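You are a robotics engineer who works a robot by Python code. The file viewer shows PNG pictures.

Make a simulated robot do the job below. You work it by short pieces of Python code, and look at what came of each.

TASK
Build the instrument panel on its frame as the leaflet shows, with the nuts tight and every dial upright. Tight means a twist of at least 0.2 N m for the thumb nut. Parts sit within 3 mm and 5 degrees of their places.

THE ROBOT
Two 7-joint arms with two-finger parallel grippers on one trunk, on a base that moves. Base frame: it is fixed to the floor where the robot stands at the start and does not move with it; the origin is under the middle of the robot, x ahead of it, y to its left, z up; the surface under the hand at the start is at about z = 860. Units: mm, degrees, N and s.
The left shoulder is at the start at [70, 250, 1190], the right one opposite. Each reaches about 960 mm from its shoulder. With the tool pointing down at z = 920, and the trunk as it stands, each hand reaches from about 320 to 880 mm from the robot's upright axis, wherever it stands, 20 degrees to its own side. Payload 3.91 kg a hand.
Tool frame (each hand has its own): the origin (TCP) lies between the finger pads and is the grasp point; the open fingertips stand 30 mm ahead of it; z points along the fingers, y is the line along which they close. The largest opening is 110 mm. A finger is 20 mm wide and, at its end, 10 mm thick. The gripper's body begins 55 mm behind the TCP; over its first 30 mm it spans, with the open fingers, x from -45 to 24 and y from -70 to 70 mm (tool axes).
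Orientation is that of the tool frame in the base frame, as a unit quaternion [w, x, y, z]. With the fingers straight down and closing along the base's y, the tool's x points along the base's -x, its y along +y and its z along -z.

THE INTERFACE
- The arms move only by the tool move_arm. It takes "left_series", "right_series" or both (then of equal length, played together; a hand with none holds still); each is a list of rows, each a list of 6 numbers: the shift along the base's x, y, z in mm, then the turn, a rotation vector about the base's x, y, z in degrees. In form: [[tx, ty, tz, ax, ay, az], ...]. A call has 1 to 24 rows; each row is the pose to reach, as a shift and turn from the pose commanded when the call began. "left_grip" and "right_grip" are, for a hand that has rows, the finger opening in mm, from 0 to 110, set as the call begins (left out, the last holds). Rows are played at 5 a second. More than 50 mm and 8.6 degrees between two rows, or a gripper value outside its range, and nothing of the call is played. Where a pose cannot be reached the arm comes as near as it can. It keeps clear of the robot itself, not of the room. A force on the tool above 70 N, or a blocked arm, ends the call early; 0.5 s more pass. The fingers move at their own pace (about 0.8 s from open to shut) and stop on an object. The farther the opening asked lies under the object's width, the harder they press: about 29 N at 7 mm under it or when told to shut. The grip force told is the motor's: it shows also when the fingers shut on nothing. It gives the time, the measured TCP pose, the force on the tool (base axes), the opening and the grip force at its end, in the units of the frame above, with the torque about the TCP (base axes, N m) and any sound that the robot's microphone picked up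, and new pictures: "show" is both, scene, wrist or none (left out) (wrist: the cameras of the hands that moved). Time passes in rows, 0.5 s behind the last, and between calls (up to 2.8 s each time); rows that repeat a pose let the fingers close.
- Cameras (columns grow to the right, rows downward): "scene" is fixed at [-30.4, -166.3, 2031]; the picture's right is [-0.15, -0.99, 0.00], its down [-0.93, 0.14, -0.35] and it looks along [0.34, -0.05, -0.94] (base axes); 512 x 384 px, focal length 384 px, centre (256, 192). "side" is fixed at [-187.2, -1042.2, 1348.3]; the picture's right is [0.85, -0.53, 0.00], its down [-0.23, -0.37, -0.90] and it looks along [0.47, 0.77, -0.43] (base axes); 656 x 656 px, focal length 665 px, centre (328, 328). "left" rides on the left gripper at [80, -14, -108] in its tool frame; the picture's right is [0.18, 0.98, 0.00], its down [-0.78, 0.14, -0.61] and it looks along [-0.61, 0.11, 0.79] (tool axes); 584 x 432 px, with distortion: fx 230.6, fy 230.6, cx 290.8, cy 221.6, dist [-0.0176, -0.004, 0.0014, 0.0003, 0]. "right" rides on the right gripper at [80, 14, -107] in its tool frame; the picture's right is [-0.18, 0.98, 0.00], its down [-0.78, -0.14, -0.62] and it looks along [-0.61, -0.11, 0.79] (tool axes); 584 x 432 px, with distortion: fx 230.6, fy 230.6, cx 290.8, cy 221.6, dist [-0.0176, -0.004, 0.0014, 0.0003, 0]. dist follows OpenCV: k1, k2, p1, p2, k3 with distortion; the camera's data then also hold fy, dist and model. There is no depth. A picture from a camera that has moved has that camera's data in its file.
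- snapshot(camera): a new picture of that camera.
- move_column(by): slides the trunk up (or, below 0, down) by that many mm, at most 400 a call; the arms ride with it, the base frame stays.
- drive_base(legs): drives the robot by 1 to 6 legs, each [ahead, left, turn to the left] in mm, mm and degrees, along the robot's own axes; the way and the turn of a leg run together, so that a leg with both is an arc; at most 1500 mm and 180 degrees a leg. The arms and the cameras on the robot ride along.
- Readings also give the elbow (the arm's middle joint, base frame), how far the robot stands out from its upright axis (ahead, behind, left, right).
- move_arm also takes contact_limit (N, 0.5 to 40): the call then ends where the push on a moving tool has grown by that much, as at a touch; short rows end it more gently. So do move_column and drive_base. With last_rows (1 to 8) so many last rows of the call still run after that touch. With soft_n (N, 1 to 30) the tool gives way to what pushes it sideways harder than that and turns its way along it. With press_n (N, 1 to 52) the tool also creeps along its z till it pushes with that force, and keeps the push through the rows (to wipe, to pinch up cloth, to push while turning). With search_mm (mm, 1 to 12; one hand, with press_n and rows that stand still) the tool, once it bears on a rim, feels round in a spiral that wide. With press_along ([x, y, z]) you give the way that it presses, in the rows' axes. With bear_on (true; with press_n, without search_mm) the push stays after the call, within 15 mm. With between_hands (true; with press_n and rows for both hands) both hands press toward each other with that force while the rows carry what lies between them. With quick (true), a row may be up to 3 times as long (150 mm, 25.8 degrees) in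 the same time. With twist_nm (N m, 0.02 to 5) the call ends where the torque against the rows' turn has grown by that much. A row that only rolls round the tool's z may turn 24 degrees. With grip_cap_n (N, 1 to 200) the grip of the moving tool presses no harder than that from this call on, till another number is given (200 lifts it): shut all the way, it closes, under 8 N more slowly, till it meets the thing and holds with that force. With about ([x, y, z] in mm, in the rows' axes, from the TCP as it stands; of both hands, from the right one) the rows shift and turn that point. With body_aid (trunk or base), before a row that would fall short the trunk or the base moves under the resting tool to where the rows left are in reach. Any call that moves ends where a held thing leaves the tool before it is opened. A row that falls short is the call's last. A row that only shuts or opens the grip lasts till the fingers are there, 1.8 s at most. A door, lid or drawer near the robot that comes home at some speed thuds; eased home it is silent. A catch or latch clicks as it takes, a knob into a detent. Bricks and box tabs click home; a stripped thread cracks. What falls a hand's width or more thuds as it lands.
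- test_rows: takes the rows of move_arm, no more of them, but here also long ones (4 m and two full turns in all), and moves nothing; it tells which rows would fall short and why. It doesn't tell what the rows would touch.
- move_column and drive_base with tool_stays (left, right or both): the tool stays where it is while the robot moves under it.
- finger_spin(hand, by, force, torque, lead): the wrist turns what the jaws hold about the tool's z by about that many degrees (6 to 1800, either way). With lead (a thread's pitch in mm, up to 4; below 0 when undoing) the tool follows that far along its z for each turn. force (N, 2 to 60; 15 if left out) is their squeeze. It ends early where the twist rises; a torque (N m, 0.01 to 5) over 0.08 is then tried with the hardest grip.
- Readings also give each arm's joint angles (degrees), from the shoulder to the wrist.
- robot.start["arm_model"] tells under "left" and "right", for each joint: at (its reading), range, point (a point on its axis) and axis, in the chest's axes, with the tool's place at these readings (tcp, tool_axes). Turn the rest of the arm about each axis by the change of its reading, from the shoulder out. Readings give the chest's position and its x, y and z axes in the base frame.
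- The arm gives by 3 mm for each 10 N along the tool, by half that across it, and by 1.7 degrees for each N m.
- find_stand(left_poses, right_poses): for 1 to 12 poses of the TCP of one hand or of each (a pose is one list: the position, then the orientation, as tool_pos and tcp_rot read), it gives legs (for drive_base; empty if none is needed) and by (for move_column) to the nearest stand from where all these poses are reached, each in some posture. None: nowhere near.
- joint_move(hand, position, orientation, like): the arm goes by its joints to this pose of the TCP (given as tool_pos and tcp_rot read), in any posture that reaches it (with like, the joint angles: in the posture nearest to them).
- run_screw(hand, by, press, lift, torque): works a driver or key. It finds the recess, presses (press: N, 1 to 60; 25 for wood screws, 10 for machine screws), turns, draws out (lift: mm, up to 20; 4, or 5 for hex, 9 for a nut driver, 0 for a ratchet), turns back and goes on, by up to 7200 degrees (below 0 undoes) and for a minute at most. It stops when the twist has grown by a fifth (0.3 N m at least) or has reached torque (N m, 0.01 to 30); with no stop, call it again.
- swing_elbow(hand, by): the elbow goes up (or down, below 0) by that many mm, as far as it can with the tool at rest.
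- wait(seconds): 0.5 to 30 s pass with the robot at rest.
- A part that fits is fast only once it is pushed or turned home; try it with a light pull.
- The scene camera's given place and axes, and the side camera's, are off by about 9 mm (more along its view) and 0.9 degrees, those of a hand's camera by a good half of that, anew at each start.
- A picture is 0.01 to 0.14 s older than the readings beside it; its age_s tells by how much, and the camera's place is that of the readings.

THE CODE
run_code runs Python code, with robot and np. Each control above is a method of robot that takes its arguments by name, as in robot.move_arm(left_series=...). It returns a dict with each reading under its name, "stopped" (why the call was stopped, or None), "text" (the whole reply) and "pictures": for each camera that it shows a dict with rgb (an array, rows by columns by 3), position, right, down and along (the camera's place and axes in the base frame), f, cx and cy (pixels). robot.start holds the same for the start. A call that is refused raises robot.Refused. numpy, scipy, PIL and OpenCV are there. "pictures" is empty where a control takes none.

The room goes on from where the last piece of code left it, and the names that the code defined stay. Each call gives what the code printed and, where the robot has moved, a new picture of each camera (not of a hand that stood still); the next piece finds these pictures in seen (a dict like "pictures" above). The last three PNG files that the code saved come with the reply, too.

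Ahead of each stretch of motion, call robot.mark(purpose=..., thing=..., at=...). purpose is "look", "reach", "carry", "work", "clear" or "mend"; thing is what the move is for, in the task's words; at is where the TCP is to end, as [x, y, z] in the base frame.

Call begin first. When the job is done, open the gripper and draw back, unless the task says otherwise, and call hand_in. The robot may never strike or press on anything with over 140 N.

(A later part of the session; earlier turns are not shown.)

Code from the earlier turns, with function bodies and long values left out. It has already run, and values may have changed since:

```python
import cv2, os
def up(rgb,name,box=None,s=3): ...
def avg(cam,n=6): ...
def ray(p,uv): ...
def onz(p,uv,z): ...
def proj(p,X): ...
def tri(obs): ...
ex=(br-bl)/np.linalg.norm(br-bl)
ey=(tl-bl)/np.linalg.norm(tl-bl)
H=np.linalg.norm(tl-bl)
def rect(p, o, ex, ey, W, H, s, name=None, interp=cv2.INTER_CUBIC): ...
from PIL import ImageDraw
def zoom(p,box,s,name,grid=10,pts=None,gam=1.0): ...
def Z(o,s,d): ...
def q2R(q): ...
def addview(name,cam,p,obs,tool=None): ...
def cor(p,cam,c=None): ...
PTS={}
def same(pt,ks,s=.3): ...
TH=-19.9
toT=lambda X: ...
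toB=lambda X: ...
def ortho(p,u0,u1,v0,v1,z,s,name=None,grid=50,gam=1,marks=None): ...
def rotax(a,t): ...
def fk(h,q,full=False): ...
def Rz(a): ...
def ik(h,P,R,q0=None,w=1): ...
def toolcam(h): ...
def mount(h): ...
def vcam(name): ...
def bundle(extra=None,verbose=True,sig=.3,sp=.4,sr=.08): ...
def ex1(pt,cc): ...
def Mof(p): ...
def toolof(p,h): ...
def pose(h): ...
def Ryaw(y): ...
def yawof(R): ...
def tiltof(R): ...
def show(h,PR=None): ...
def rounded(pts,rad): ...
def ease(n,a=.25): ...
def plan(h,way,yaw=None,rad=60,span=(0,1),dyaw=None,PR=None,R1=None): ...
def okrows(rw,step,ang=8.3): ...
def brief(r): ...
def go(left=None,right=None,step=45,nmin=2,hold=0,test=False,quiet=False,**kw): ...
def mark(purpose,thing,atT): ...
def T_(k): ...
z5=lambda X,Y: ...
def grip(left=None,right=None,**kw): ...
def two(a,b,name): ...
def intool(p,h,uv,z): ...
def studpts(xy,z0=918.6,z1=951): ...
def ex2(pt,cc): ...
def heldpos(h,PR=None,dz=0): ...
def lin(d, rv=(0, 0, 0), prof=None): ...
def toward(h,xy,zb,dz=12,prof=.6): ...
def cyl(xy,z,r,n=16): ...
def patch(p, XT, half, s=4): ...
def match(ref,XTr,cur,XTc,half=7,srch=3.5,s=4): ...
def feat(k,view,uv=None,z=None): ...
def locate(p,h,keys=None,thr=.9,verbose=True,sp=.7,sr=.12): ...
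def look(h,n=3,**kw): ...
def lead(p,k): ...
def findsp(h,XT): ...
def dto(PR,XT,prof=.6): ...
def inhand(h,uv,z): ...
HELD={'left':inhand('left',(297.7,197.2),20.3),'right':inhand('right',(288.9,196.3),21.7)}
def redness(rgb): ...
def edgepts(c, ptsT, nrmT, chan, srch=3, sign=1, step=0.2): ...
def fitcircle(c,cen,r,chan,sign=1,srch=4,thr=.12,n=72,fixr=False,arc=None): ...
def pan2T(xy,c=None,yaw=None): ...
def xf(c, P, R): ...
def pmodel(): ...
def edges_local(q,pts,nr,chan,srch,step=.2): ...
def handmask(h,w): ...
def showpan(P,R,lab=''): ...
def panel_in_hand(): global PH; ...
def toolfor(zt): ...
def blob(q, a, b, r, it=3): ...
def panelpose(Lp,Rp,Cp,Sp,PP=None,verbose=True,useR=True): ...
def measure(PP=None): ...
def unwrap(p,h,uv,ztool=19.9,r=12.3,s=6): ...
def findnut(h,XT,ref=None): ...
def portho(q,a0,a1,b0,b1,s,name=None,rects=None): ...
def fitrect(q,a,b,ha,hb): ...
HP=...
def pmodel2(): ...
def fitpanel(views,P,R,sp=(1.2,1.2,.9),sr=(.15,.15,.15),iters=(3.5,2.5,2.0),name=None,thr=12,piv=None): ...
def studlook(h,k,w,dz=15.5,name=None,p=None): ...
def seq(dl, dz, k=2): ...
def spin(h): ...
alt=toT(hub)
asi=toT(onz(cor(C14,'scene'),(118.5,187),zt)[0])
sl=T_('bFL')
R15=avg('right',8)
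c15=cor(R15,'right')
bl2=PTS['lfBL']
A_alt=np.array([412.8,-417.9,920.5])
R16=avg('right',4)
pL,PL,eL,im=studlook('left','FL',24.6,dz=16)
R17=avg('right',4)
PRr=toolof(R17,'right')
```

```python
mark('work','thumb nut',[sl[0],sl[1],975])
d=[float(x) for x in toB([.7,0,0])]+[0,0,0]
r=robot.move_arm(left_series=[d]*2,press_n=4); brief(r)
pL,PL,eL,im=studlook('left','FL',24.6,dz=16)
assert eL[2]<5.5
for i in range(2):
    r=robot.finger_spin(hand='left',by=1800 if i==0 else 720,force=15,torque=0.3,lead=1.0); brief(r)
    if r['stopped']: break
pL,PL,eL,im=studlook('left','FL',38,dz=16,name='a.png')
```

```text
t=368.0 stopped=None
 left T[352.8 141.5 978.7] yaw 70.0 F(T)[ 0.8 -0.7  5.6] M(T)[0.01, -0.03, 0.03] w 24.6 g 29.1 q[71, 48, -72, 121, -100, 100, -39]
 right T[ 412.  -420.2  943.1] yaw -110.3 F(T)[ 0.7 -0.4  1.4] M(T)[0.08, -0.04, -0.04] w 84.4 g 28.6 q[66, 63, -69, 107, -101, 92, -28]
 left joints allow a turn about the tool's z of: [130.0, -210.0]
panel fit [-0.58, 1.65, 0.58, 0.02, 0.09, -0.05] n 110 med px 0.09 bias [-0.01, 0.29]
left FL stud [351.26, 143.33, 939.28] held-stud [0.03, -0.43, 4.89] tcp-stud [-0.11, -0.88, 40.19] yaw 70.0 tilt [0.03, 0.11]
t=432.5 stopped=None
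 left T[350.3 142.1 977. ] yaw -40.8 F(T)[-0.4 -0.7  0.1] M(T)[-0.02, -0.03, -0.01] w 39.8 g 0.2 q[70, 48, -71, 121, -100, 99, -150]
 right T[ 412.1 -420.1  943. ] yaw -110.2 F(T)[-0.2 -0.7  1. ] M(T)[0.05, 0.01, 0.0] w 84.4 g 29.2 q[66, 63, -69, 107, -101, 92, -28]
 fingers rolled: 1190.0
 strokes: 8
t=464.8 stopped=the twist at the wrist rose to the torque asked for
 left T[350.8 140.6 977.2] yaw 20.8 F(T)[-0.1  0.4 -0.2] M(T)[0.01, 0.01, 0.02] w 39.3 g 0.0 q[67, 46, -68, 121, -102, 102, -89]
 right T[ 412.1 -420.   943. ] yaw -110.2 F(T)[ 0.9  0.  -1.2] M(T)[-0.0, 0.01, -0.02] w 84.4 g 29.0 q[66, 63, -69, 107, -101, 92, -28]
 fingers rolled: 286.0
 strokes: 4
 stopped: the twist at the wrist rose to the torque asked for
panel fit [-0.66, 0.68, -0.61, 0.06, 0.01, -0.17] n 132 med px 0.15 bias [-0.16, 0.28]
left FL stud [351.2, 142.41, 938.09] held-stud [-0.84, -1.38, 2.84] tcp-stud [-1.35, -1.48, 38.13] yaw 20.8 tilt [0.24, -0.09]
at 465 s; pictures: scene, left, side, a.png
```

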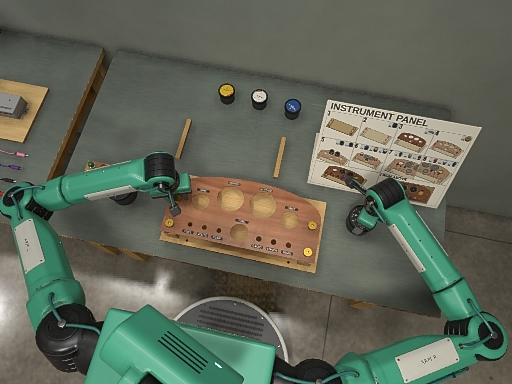

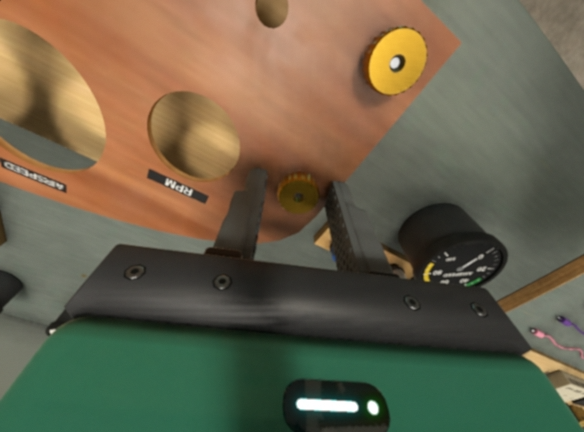

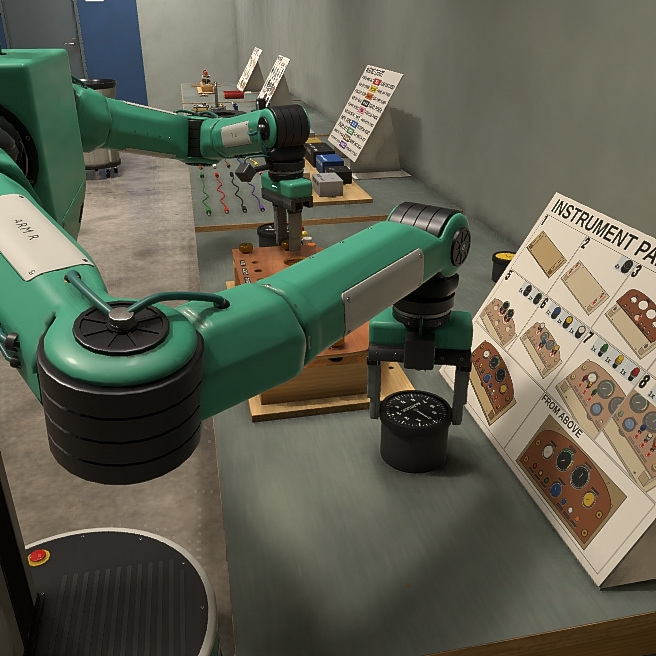

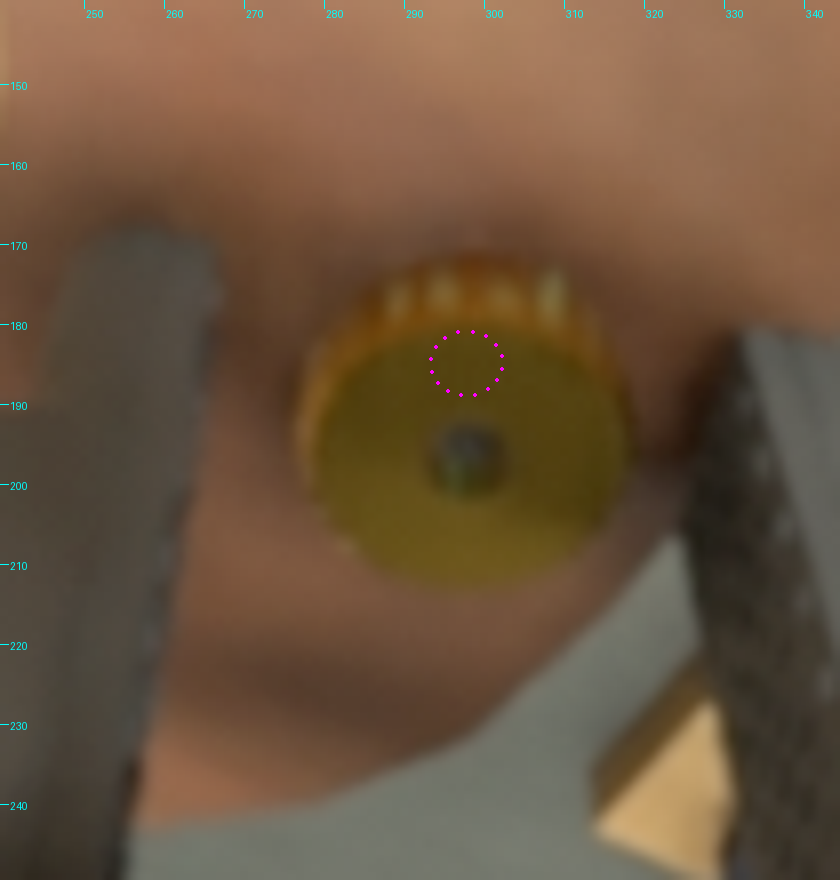

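```python
PRr=toolof(R17,'right'); HELD['right']=PRr[1].T@(toB([411.9,-418.8,920.5])-PRr[0]); print(HELD['right'])
DZ={'right':62.5}
PF=(toB([311.2,-63.2,939.2]),Rz(TH-.19))
def holeT(k,PP=None):
    P,R=PP or PF; return toT(P+R@[HP[k][0],HP[k][1],0])
g=holeT('gR'); PRr=pose('right'); tr=toT(PRr[0]); t=toT(PL[0])
mark('carry','altimeter dial',[g[0],g[1],972])
r=go(plan('left',[[t[0],t[1],1025],[asi[0],asi[1]-12,1015],[asi[0],asi[1],972]],yaw=75,rad=[30,35],PR=PL,span=(.1,.9)),
     plan('right',[[tr[0],tr[1]+3,1070],[g[0]+2,g[1]-18,1066],[g[0],g[1],1036]],yaw=-45.7,rad=[55,25],PR=PRr,span=(.1,.9)),left_grip=103,step=38)
def holelook(h,k,w,dz,r,name=None,hide=None,box=(190,70,400,260),s=6):
    p=avg(h,3); PR=toolof(p,h); c=cor(p,h); m=handmask(h,w)
    X=np.concatenate([[PR[0]+PR[1]@(HELD[h]+[(r+rr)*np.cos(a),(r+rr)*np.sin(a),z]) for a in np.arange(24)*np.pi/12] for z,rr in((-3,4),(dz,1))])
    cv2.fillConvexPoly(m,cv2.convexHull(proj(c,X).astype(np.int32)),1)
    PP=fitpanel([(c,m)],*PF); s_=holeT(k,PP); e=heldpos(h,PR,dz)-s_
    print(h,k,'hole',s_.round(2).tolist(),'held-hole',e.round(2).tolist(),'yaw %.1f'%yawof(PR[1]),'tilt',tiltof(PR[1]).round(2).tolist())
    im=zoom(p,box,s,name,10,proj(c,cyl(s_,s_[2],HP[k][2],36)+cyl(heldpos(h,PR,dz),heldpos(h,PR,dz)[2],r,18)),gam=.7)
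    return p,PR,e,im
pR,PRr,eR,im=holelook('right','gR',84.4,62.5,40,'a.png')
L18=avg('left',6); PL=toolof(L18,'left'); show('left',PL)
ortho(cor(L18,'left'),asi[0]-55,asi[0]+55,asi[1]-55,asi[1]+55,920.5,9,'b.png',grid=10,gam=.7,marks=[[asi[0],asi[1],43]])
```

```text
[-0.4 -0.6 22.9]
rows 14
t=468.7 stopped=None
 left T[357.  336.8 973.2] yaw 75.1 F(T)[ 0.9  0.4 -0.9] M(T)[0.0, -0.01, 0.0] w 102.9 g 0.1 q[64, 72, -66, 117, -98, 93, -62]
 right T[ 387.3 -112.5 1036.3] yaw -46.0 F(T)[ 0.2  1.  -3. ] M(T)[-0.01, -0.0, -0.01] w 84.4 g 29.4 q[86, 28, -82, 108, -91, 97, -55]
 left joints allow a turn about the tool's z of: [110.0, -230.0]
 right joints allow a turn about the tool's z of: [230.0, -110.0]
panel fit [-0.77, -0.53, 0.63, -0.13, -0.01, 0.04] n 274 med px 0.14 bias [-0.06, 0.28]
right gR hole [385.27, -114.16, 939.8] held-hole [1.4, 0.92, 11.61] yaw -45.9 tilt [-0.1, -0.11]
left T [356.81, 335.01, 970.81] yaw 74.94 tilt [0.22, 0.13]
at 469 s; pictures: scene, right, left, side, a.png, b.png
```

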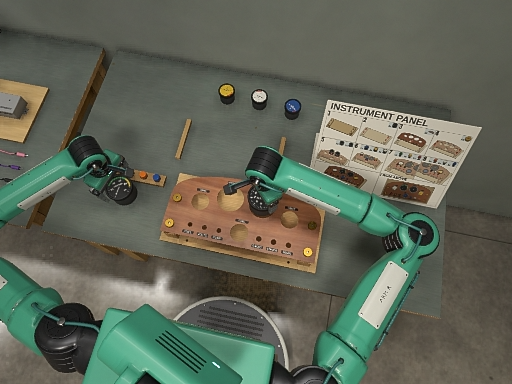

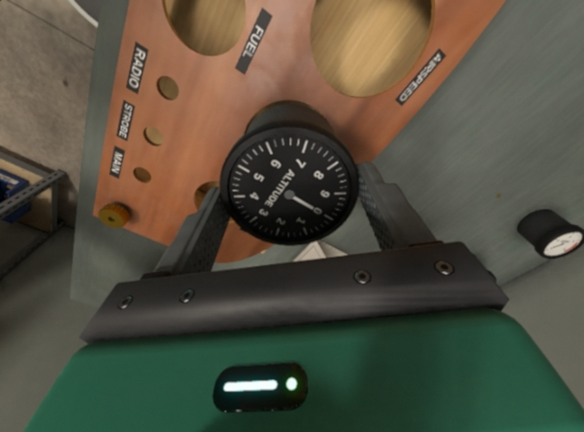

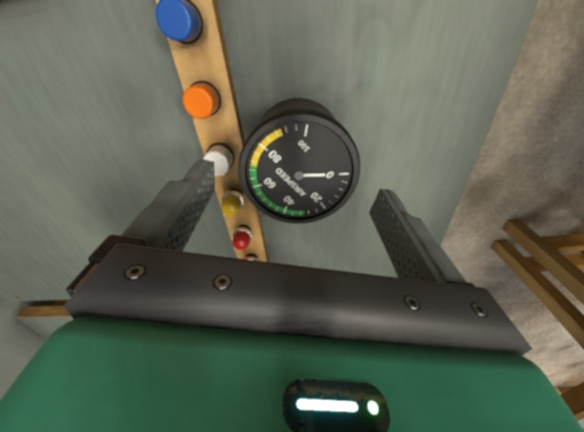

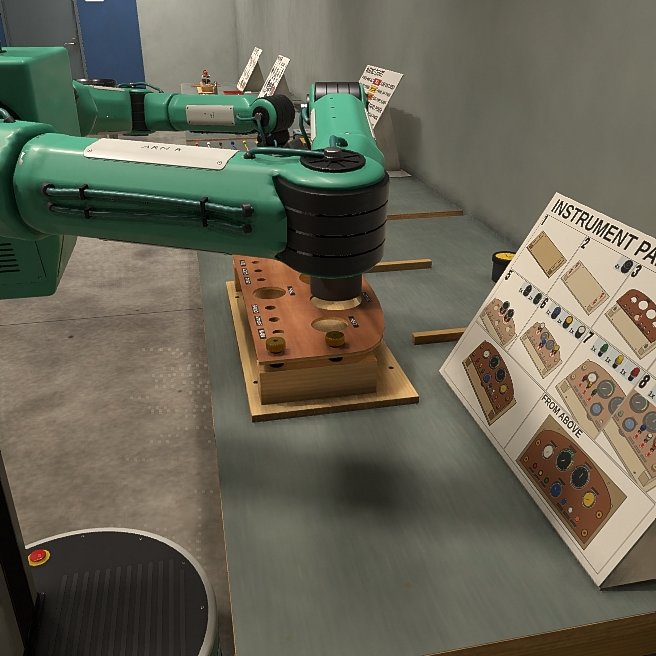

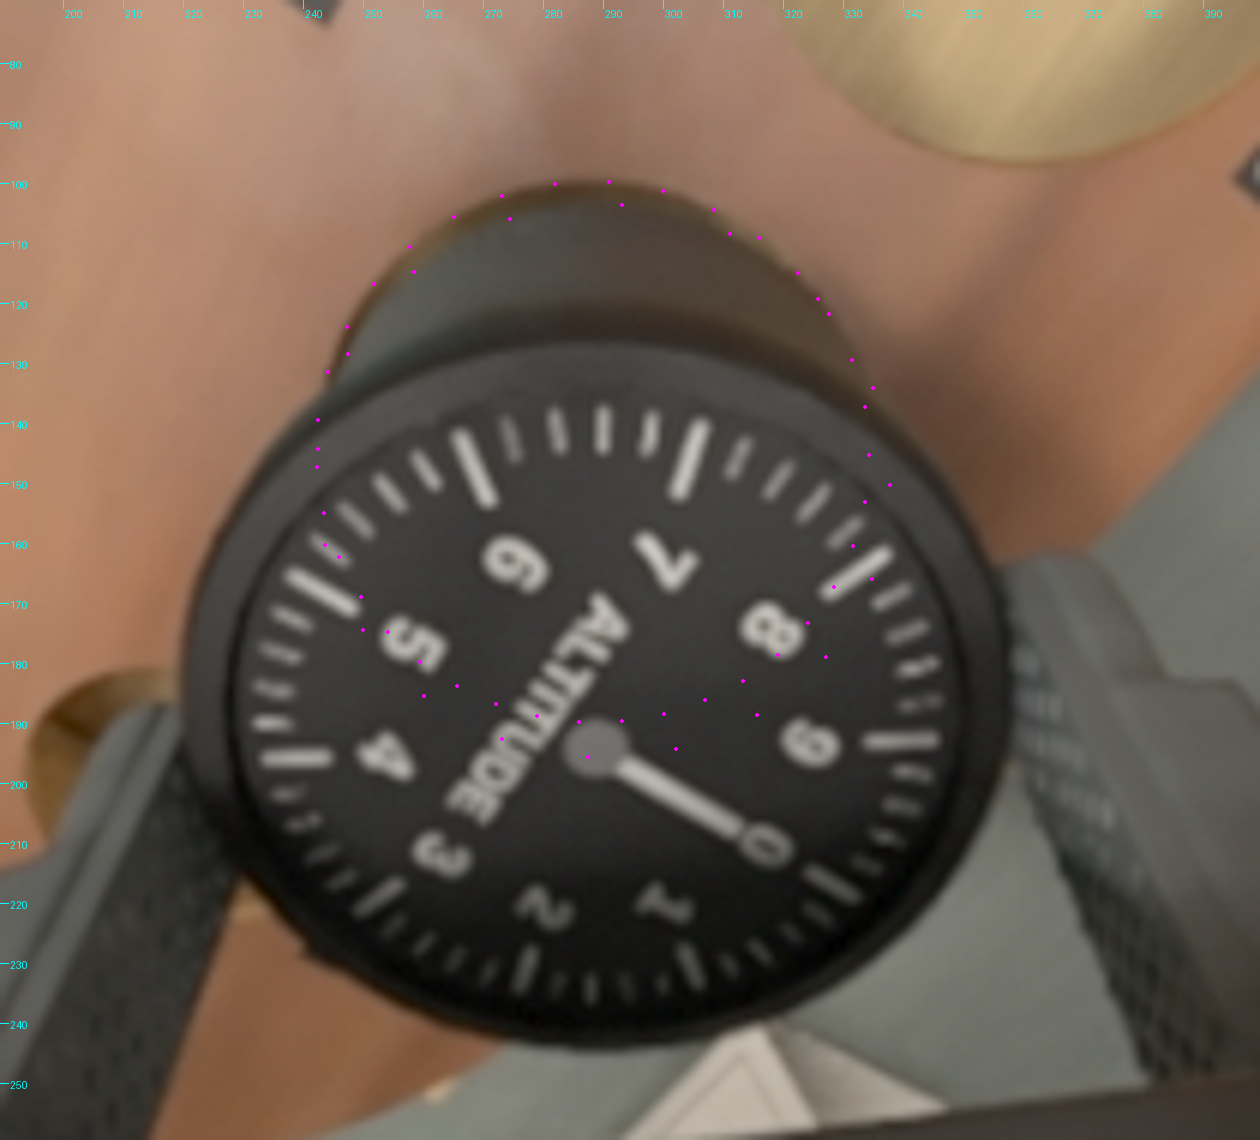

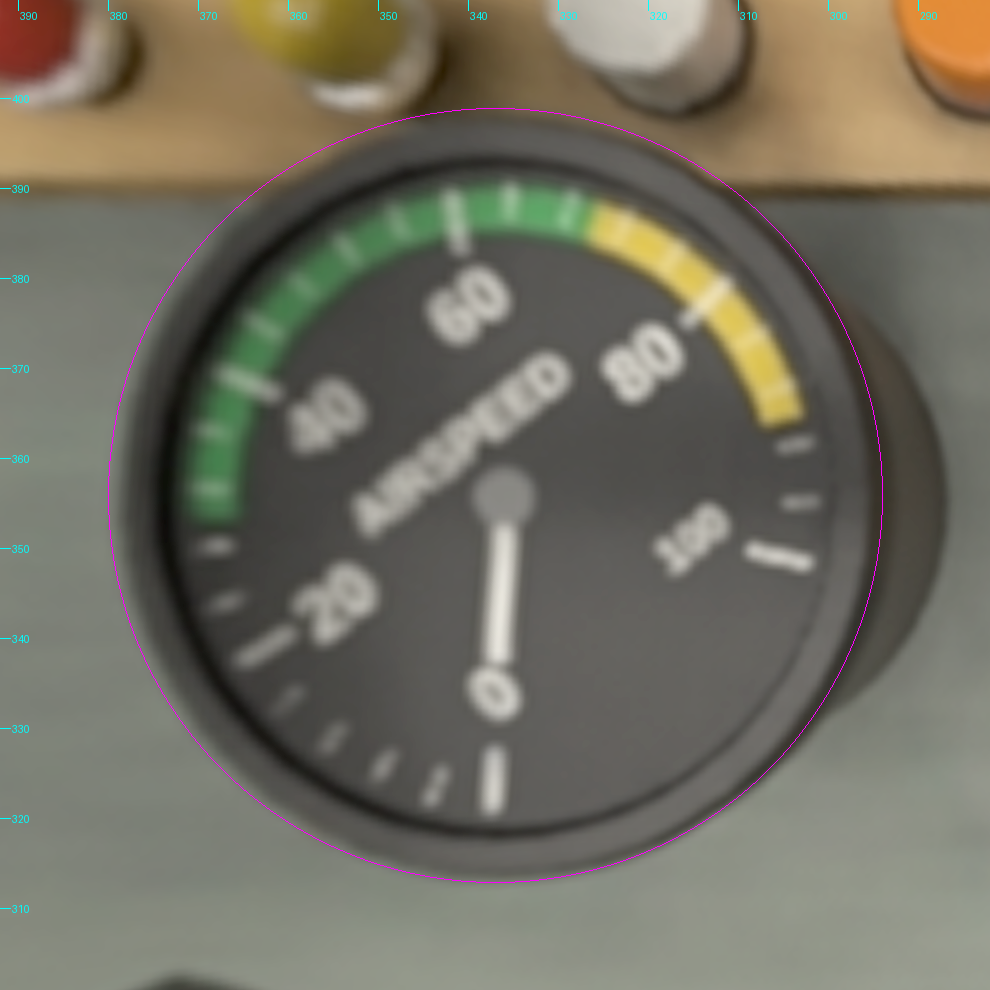

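```python
for nm,p in(('R15',R15),('R16',R16),('R17',R17)):
    c=cor(p,'right'); d=toT(c['position'])-A_alt; ang=np.degrees(np.arctan2(d[1],d[0]))
    lum=p['rgb'].astype(float).mean(-1)
    for z in(858,):
        f=fitcircle(c,[A_alt[0],A_alt[1],z],40,lum,srch=3,thr=8,arc=(ang-55,ang+55),fixr=True); f2=fitcircle(c,[A_alt[0],A_alt[1],z],40,lum,srch=3,thr=8,arc=(ang-55,ang+55))
        P,R=toolof(p,'right'); print(nm,z,f[0].round(2).tolist(),f[2:],'free r',round(f2[1],2),'tool',(R.T@(toB(f[0])-P)).round(2).tolist())
    f=fitcircle(c,[A_alt[0],A_alt[1],922.5],43,lum,srch=3,thr=8,arc=(ang+110,ang+250)); print('   rim',f[0].round(2).tolist(),round(f[1],2),(R.T@(toB(f[0])-P)).round(2).tolist())
two(zoom(R17,(230,90,350,215),7,None,10,gam=.6),zoom(pR,(230,90,350,215),7,None,10,gam=.6),'a.png')
S19=avg('side',3); hb=heldpos('right',PRr,62.5); zoom(S19,(290,260,390,330),12,'b.png',10,proj(cor(S19,'side'),cyl(hb,hb[2],40,36)+cyl(g,939.2,40.4,36)),gam=.7)
```

```text
R15 858 [412.76, -417.88, 858.0] (57, 0.05991895617161447) free r 40.64 tool [0.25, -1.23, 112.91]
   rim [412.87, -417.51, 922.5] 42.25 [0.59, -1.49, 48.41]
R16 858 [412.08, -418.16, 858.0] (61, 0.051219818631935254) free r 40.72 tool [0.0, 0.05, 85.63]
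   rim [411.99, -418.27, 922.5] 42.04 [-0.02, -0.29, 21.13]
R17 858 [411.98, -418.97, 858.0] (60, 0.07168174674261607) free r 40.72 tool [-0.67, -0.57, 85.44]
   rim [411.85, -419.04, 922.5] 41.96 [-0.69, -0.54, 20.94]
at 469 s; pictures: a.png, b.png
```

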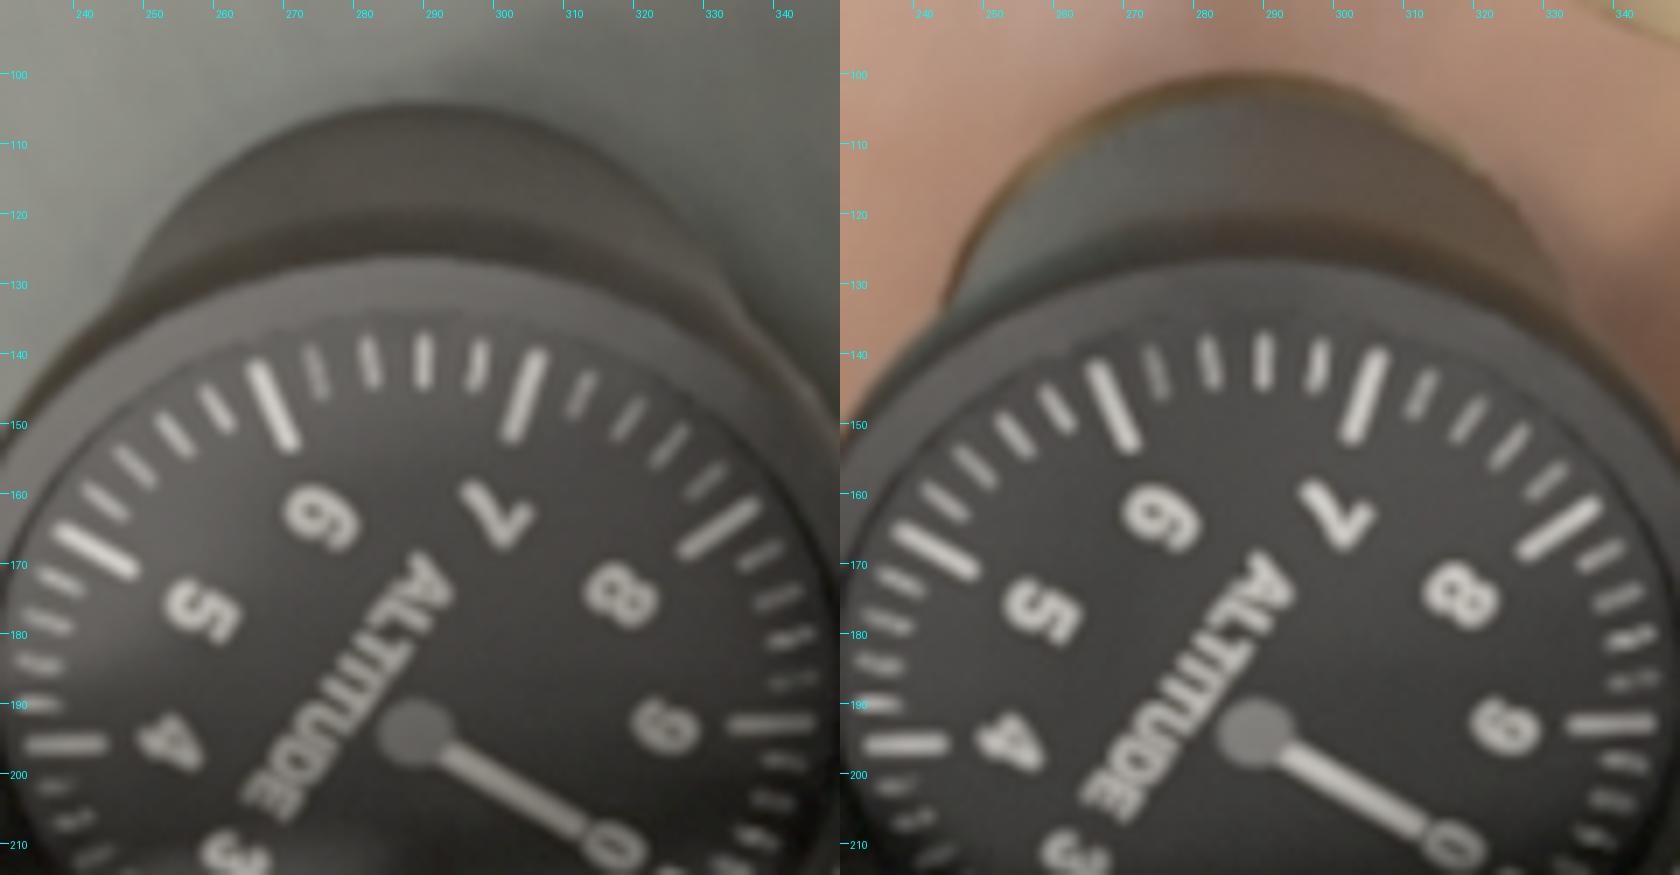

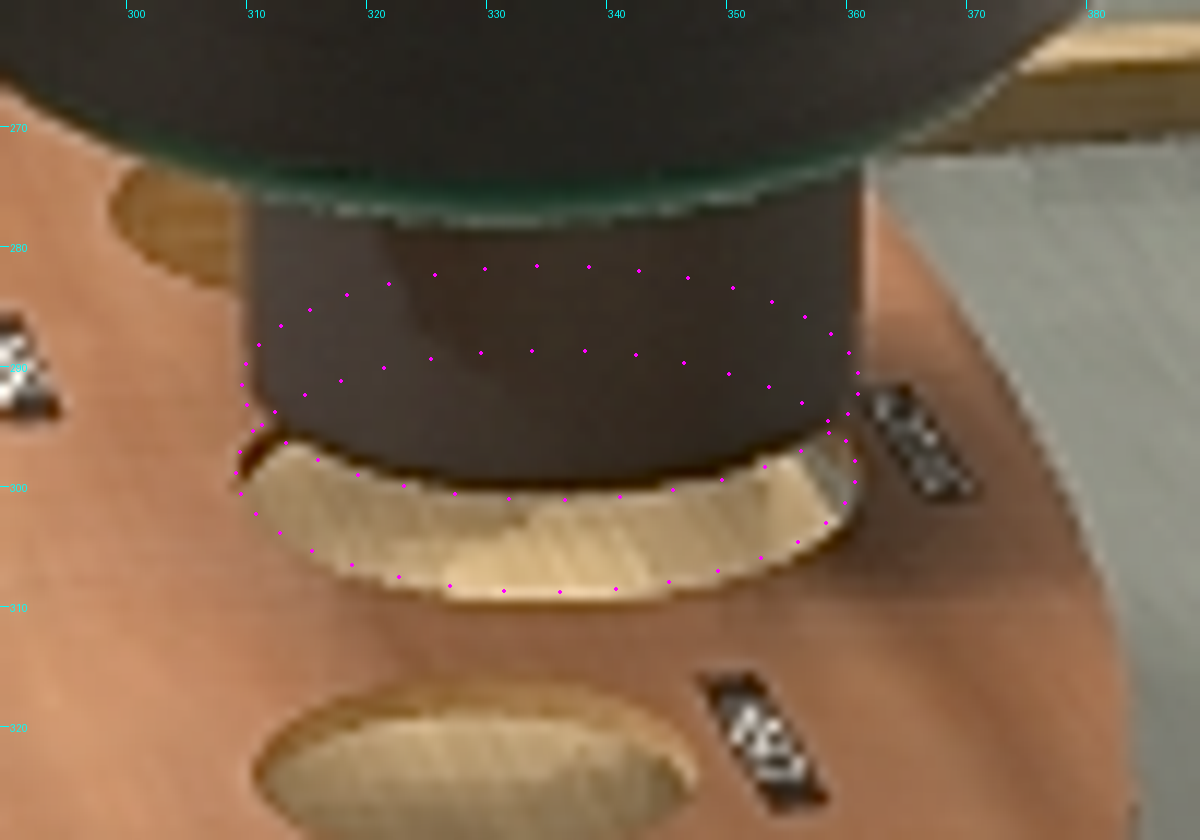

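```python
HELD['right']=np.array([-.55,-.57,22.9])
A_asi=np.array([355.8,336.1,920.5]); t=toT(PL[0])
r=go(lin([A_asi[0]-t[0],A_asi[1]-t[1]+.3,-29],prof=.6),lin([-1.2,-.7,-8.5],prof=.6),step=9)
pR,PRr,eR,im=holelook('right','gR',84.4,62.5,40)
L19=avg('left',4); PL=toolof(L19,'left'); show('left',PL)
ortho(cor(L19,'left'),A_asi[0]-65,A_asi[0]+65,A_asi[1]-65,A_asi[1]+65,920.5,7,'a.png',grid=10,gam=.7,marks=[[A_asi[0],A_asi[1],42],list(toT(PL[0])[:2])+[.6]])
```

```text
rows 4
t=470.0 stopped=None
 left T[357.5 337.9 943.8] yaw 75.1 F(T)[0.2 0.7 0.4] M(T)[-0.02, -0.01, 0.01] w 102.9 g 0.2 q[61, 72, -67, 116, -100, 90, -62]
 right T[ 385.  -114.9 1028. ] yaw -46.0 F(T)[ 0.1 -0.3 -2.4] M(T)[-0.02, 0.06, -0.03] w 84.4 g 29.4 q[86, 28, -82, 109, -92, 97, -54]
 left joints allow a turn about the tool's z of: [110.0, -230.0]
 right joints allow a turn about the tool's z of: [230.0, -110.0]
panel fit [-0.09, -0.16, 0.14, -0.03, -0.04, 0.11] n 267 med px 0.14 bias [-0.05, 0.24]
right gR hole [385.96, -113.66, 939.33] held-hole [-0.99, -0.93, 3.19] yaw -45.9 tilt [-0.17, -0.05]
left T [356.82, 337.68, 944.55] yaw 75.04 tilt [0.32, 0.08]
at 470 s; pictures: scene, right, left, side, a.png
```

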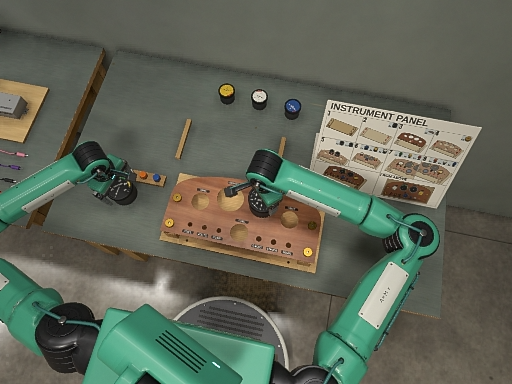

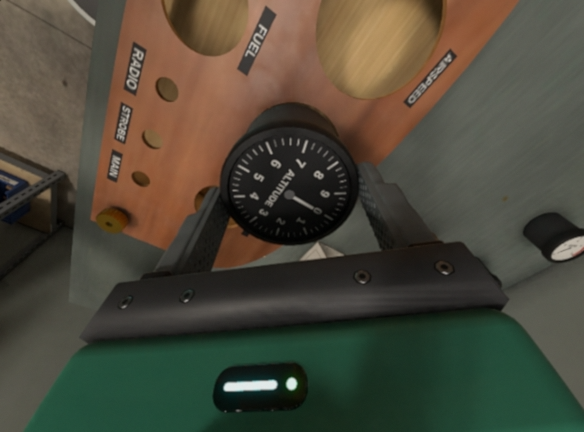

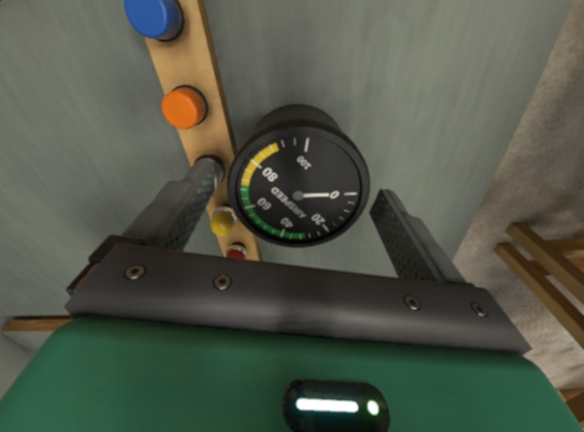

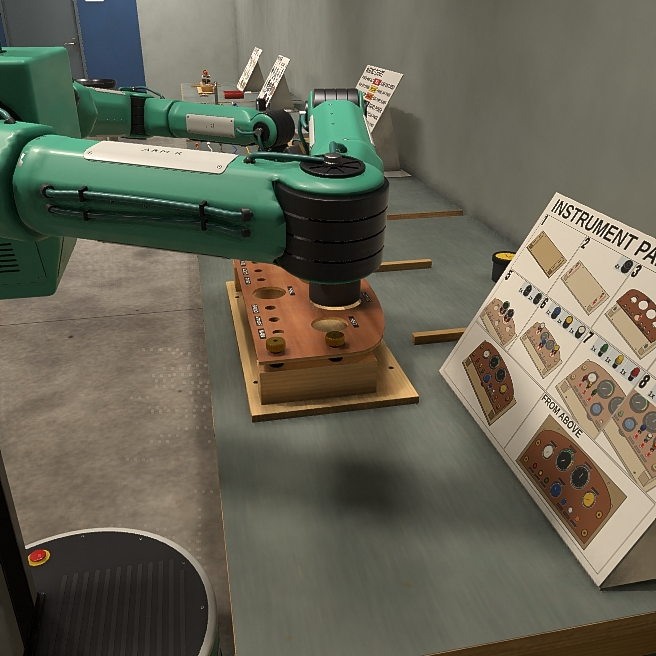

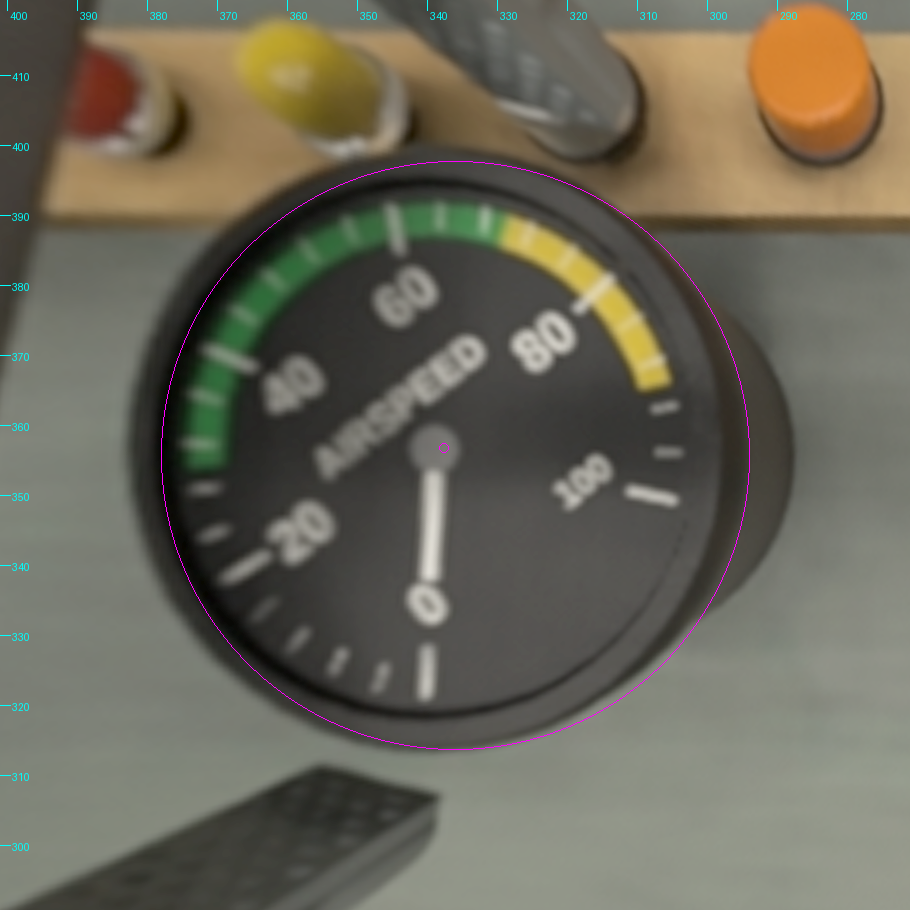

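```python
r=grip(left=0)
L20=avg('left',4)
def insert(dl,dz,slow=7,k=1,vs=2.2,vf=5):
    zs=[0.]*k; z=0
    while z<dz-1e-6:
        z=min(dz,z+(vs if z<slow else vf)); zs.append(z)
    return [[float(x) for x in toB([dl[0],dl[1],-z])]+[0,0,0] for z in zs]
r=robot.move_arm(right_series=insert([.95,.85],57),contact_limit=7); brief(r)
pR,PRr,eR,im=holelook('right','gR',84.4,62.5,40,'a.png')
```

```text
t=470.9 stopped=None
 left T[357.7 338.4 943.7] yaw 75.1 F(T)[-0.4  0.5  1.6] M(T)[0.04, -0.05, 0.03] w 85.1 g 29.0 q[61, 72, -67, 116, -100, 90, -62]
 right T[ 385.  -114.8 1028.1] yaw -46.0 F(T)[-1.1  0.7 -1.9] M(T)[-0.02, -0.01, 0.02] w 84.4 g 28.8 q[86, 28, -82, 108, -92, 97, -54]
 left joints allow a turn about the tool's z of: [110.0, -230.0]
t=474.2 stopped=None
 left T[357.9 338.2 943.7] yaw 75.1 F(T)[1.  0.2 0.2] M(T)[-0.02, -0.04, 0.0] w 85.1 g 28.4 q[61, 72, -67, 116, -100, 90, -62]
 right T[ 385.6 -113.3  971.9] yaw -45.9 F(T)[-0.9 -2.6  2.2] M(T)[0.08, -0.11, 0.02] w 84.4 g 29.4 q[81, 28, -86, 108, -98, 93, -55]
 right joints allow a turn about the tool's z of: [230.0, -110.0]
panel fit [-1.26, -0.82, 1.32, -0.09, -0.19, 0.07] n 260 med px 0.17 bias [-0.16, 0.34]
right gR hole [384.81, -114.31, 940.46] held-hole [0.49, 0.1, -52.78] yaw -45.9 tilt [0.11, -0.08]
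at 474 s; pictures: scene, right, left, side, a.png
```

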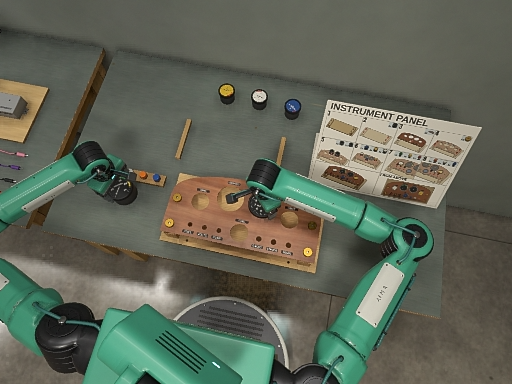

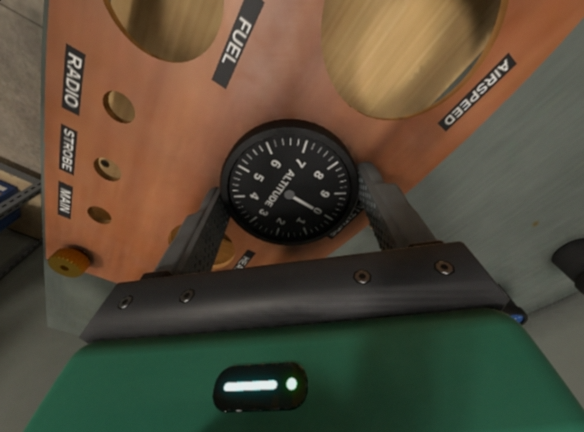

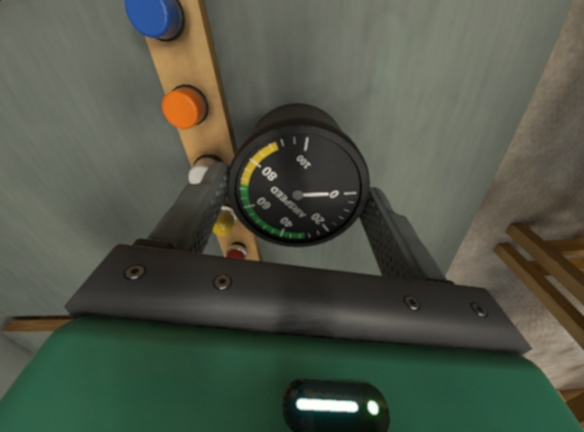

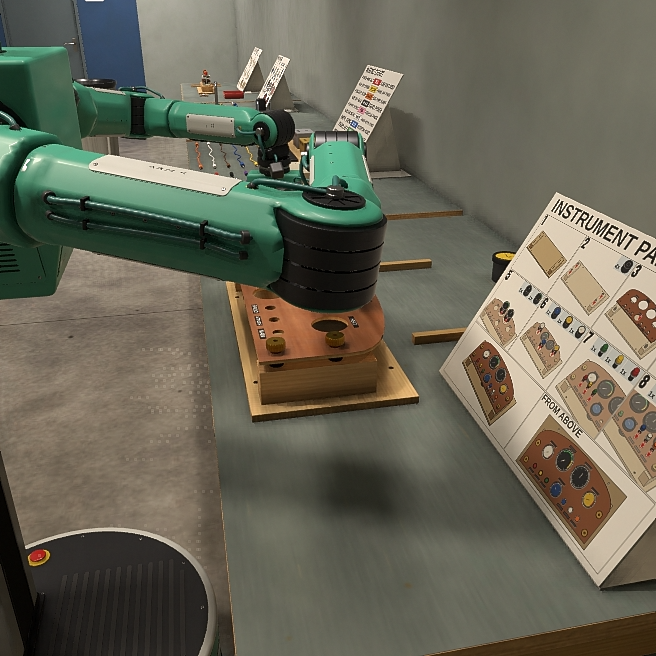

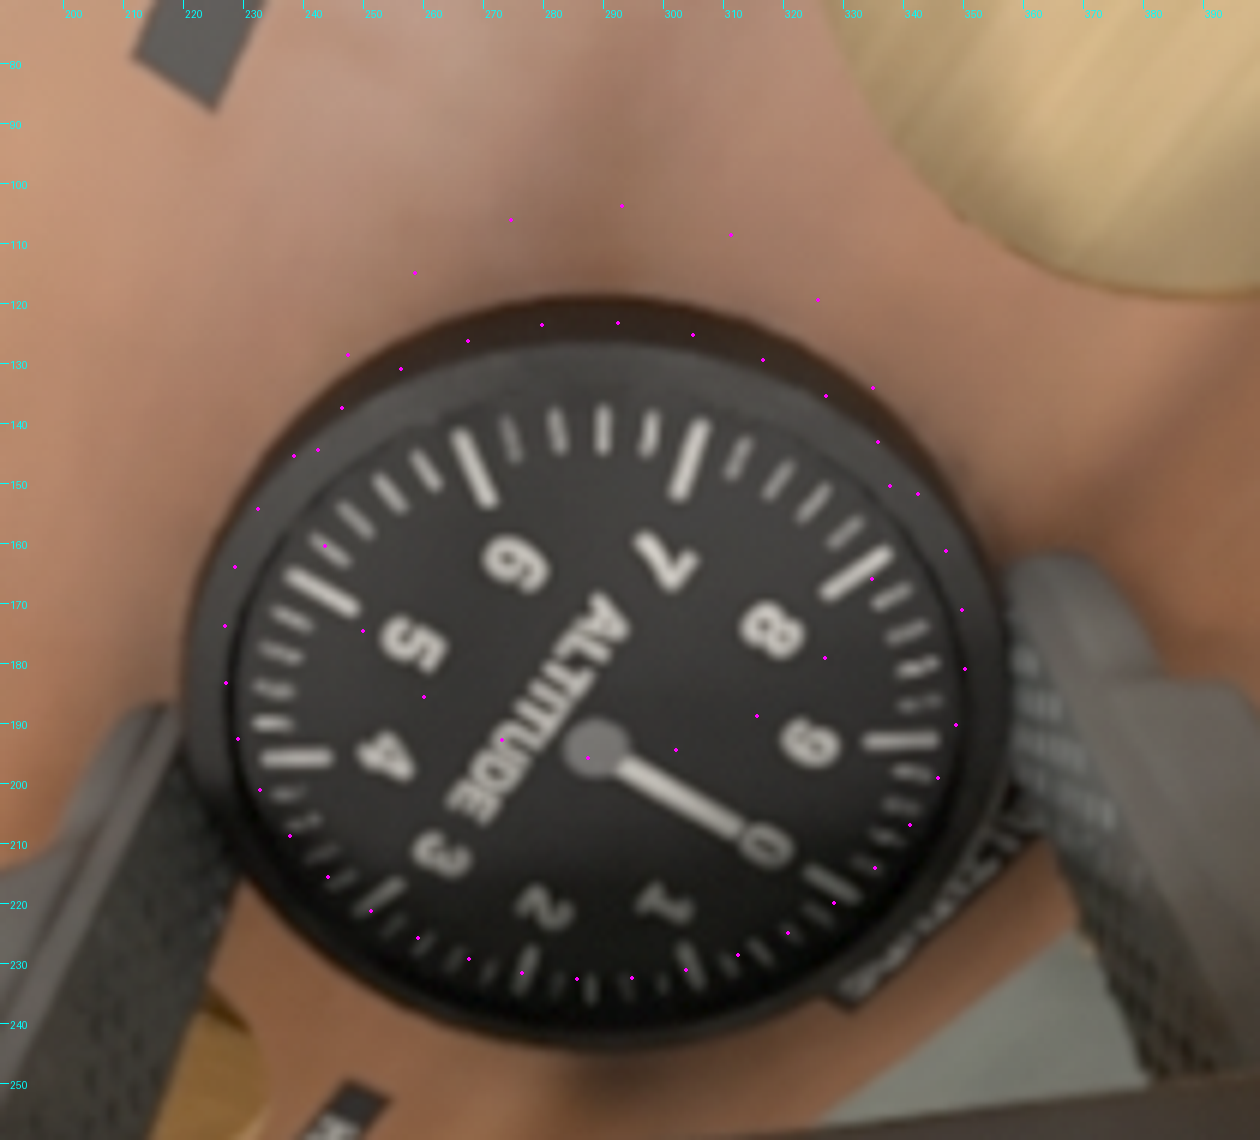

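```python
mark('work','altimeter dial',[g[0],g[1],972])
d=[float(x) for x in toB([0,-.3,0])]+[0,0,0]
r=robot.move_arm(right_series=[d]*3,press_n=12); brief(r)
pR,PRr,eR,im=holelook('right','gR',84.4,62.5,40)
def face(p,h,k,dzf,R,name=None,s=8,PP=None):
    c=cor(p,h); X=holeT(k,PP); im=ortho(c,X[0]-R,X[0]+R,X[1]-R,X[1]+R,X[2]+dzf,s,grid=0,gam=.7); d=ImageDraw.Draw(im)
    d.line([(R*s,0),(R*s,2*R*s)],fill=(255,0,255)); d.line([(0,R*s),(2*R*s,R*s)],fill=(255,0,255))
    if name: im.save(name)
    return im
face(pR,'right','gR',10.5,58,'a.png')
ortho(cor(L20,'left'),A_asi[0]-65,A_asi[0]+65,A_asi[1]-65,A_asi[1]+65,921.5,7,'b.png',grid=10,gam=.7,marks=[list(toT(toolof(L20,'left')[0])[:2])+[.6]]); show('left',toolof(L20,'left'))
```

```text
t=475.0 stopped=None
 left T[357.7 338.1 943.7] yaw 75.0 F(T)[ 1.5  0.1 -0.3] M(T)[0.01, -0.07, -0.01] w 85.1 g 28.9 q[61, 72, -67, 116, -100, 90, -62]
 right T[ 385.6 -113.4  971.9] yaw -45.9 F(T)[-1.5 -0.8 10.8] M(T)[0.03, 0.05, 0.01] w 84.4 g 28.7 q[81, 28, -86, 108, -98, 93, -55]
 right joints allow a turn about the tool's z of: [230.0, -110.0]
panel fit [-1.35, -0.75, 1.42, -0.13, -0.13, 0.09] n 258 med px 0.15 bias [-0.17, 0.32]
right gR hole [384.7, -114.25, 940.56] held-hole [0.49, 0.14, -52.88] yaw -45.9 tilt [0.07, -0.03]
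left T [356.29, 338.29, 942.76] yaw 75.07 tilt [0.15, 0.03]
at 475 s; pictures: scene, side, a.png, b.png
```

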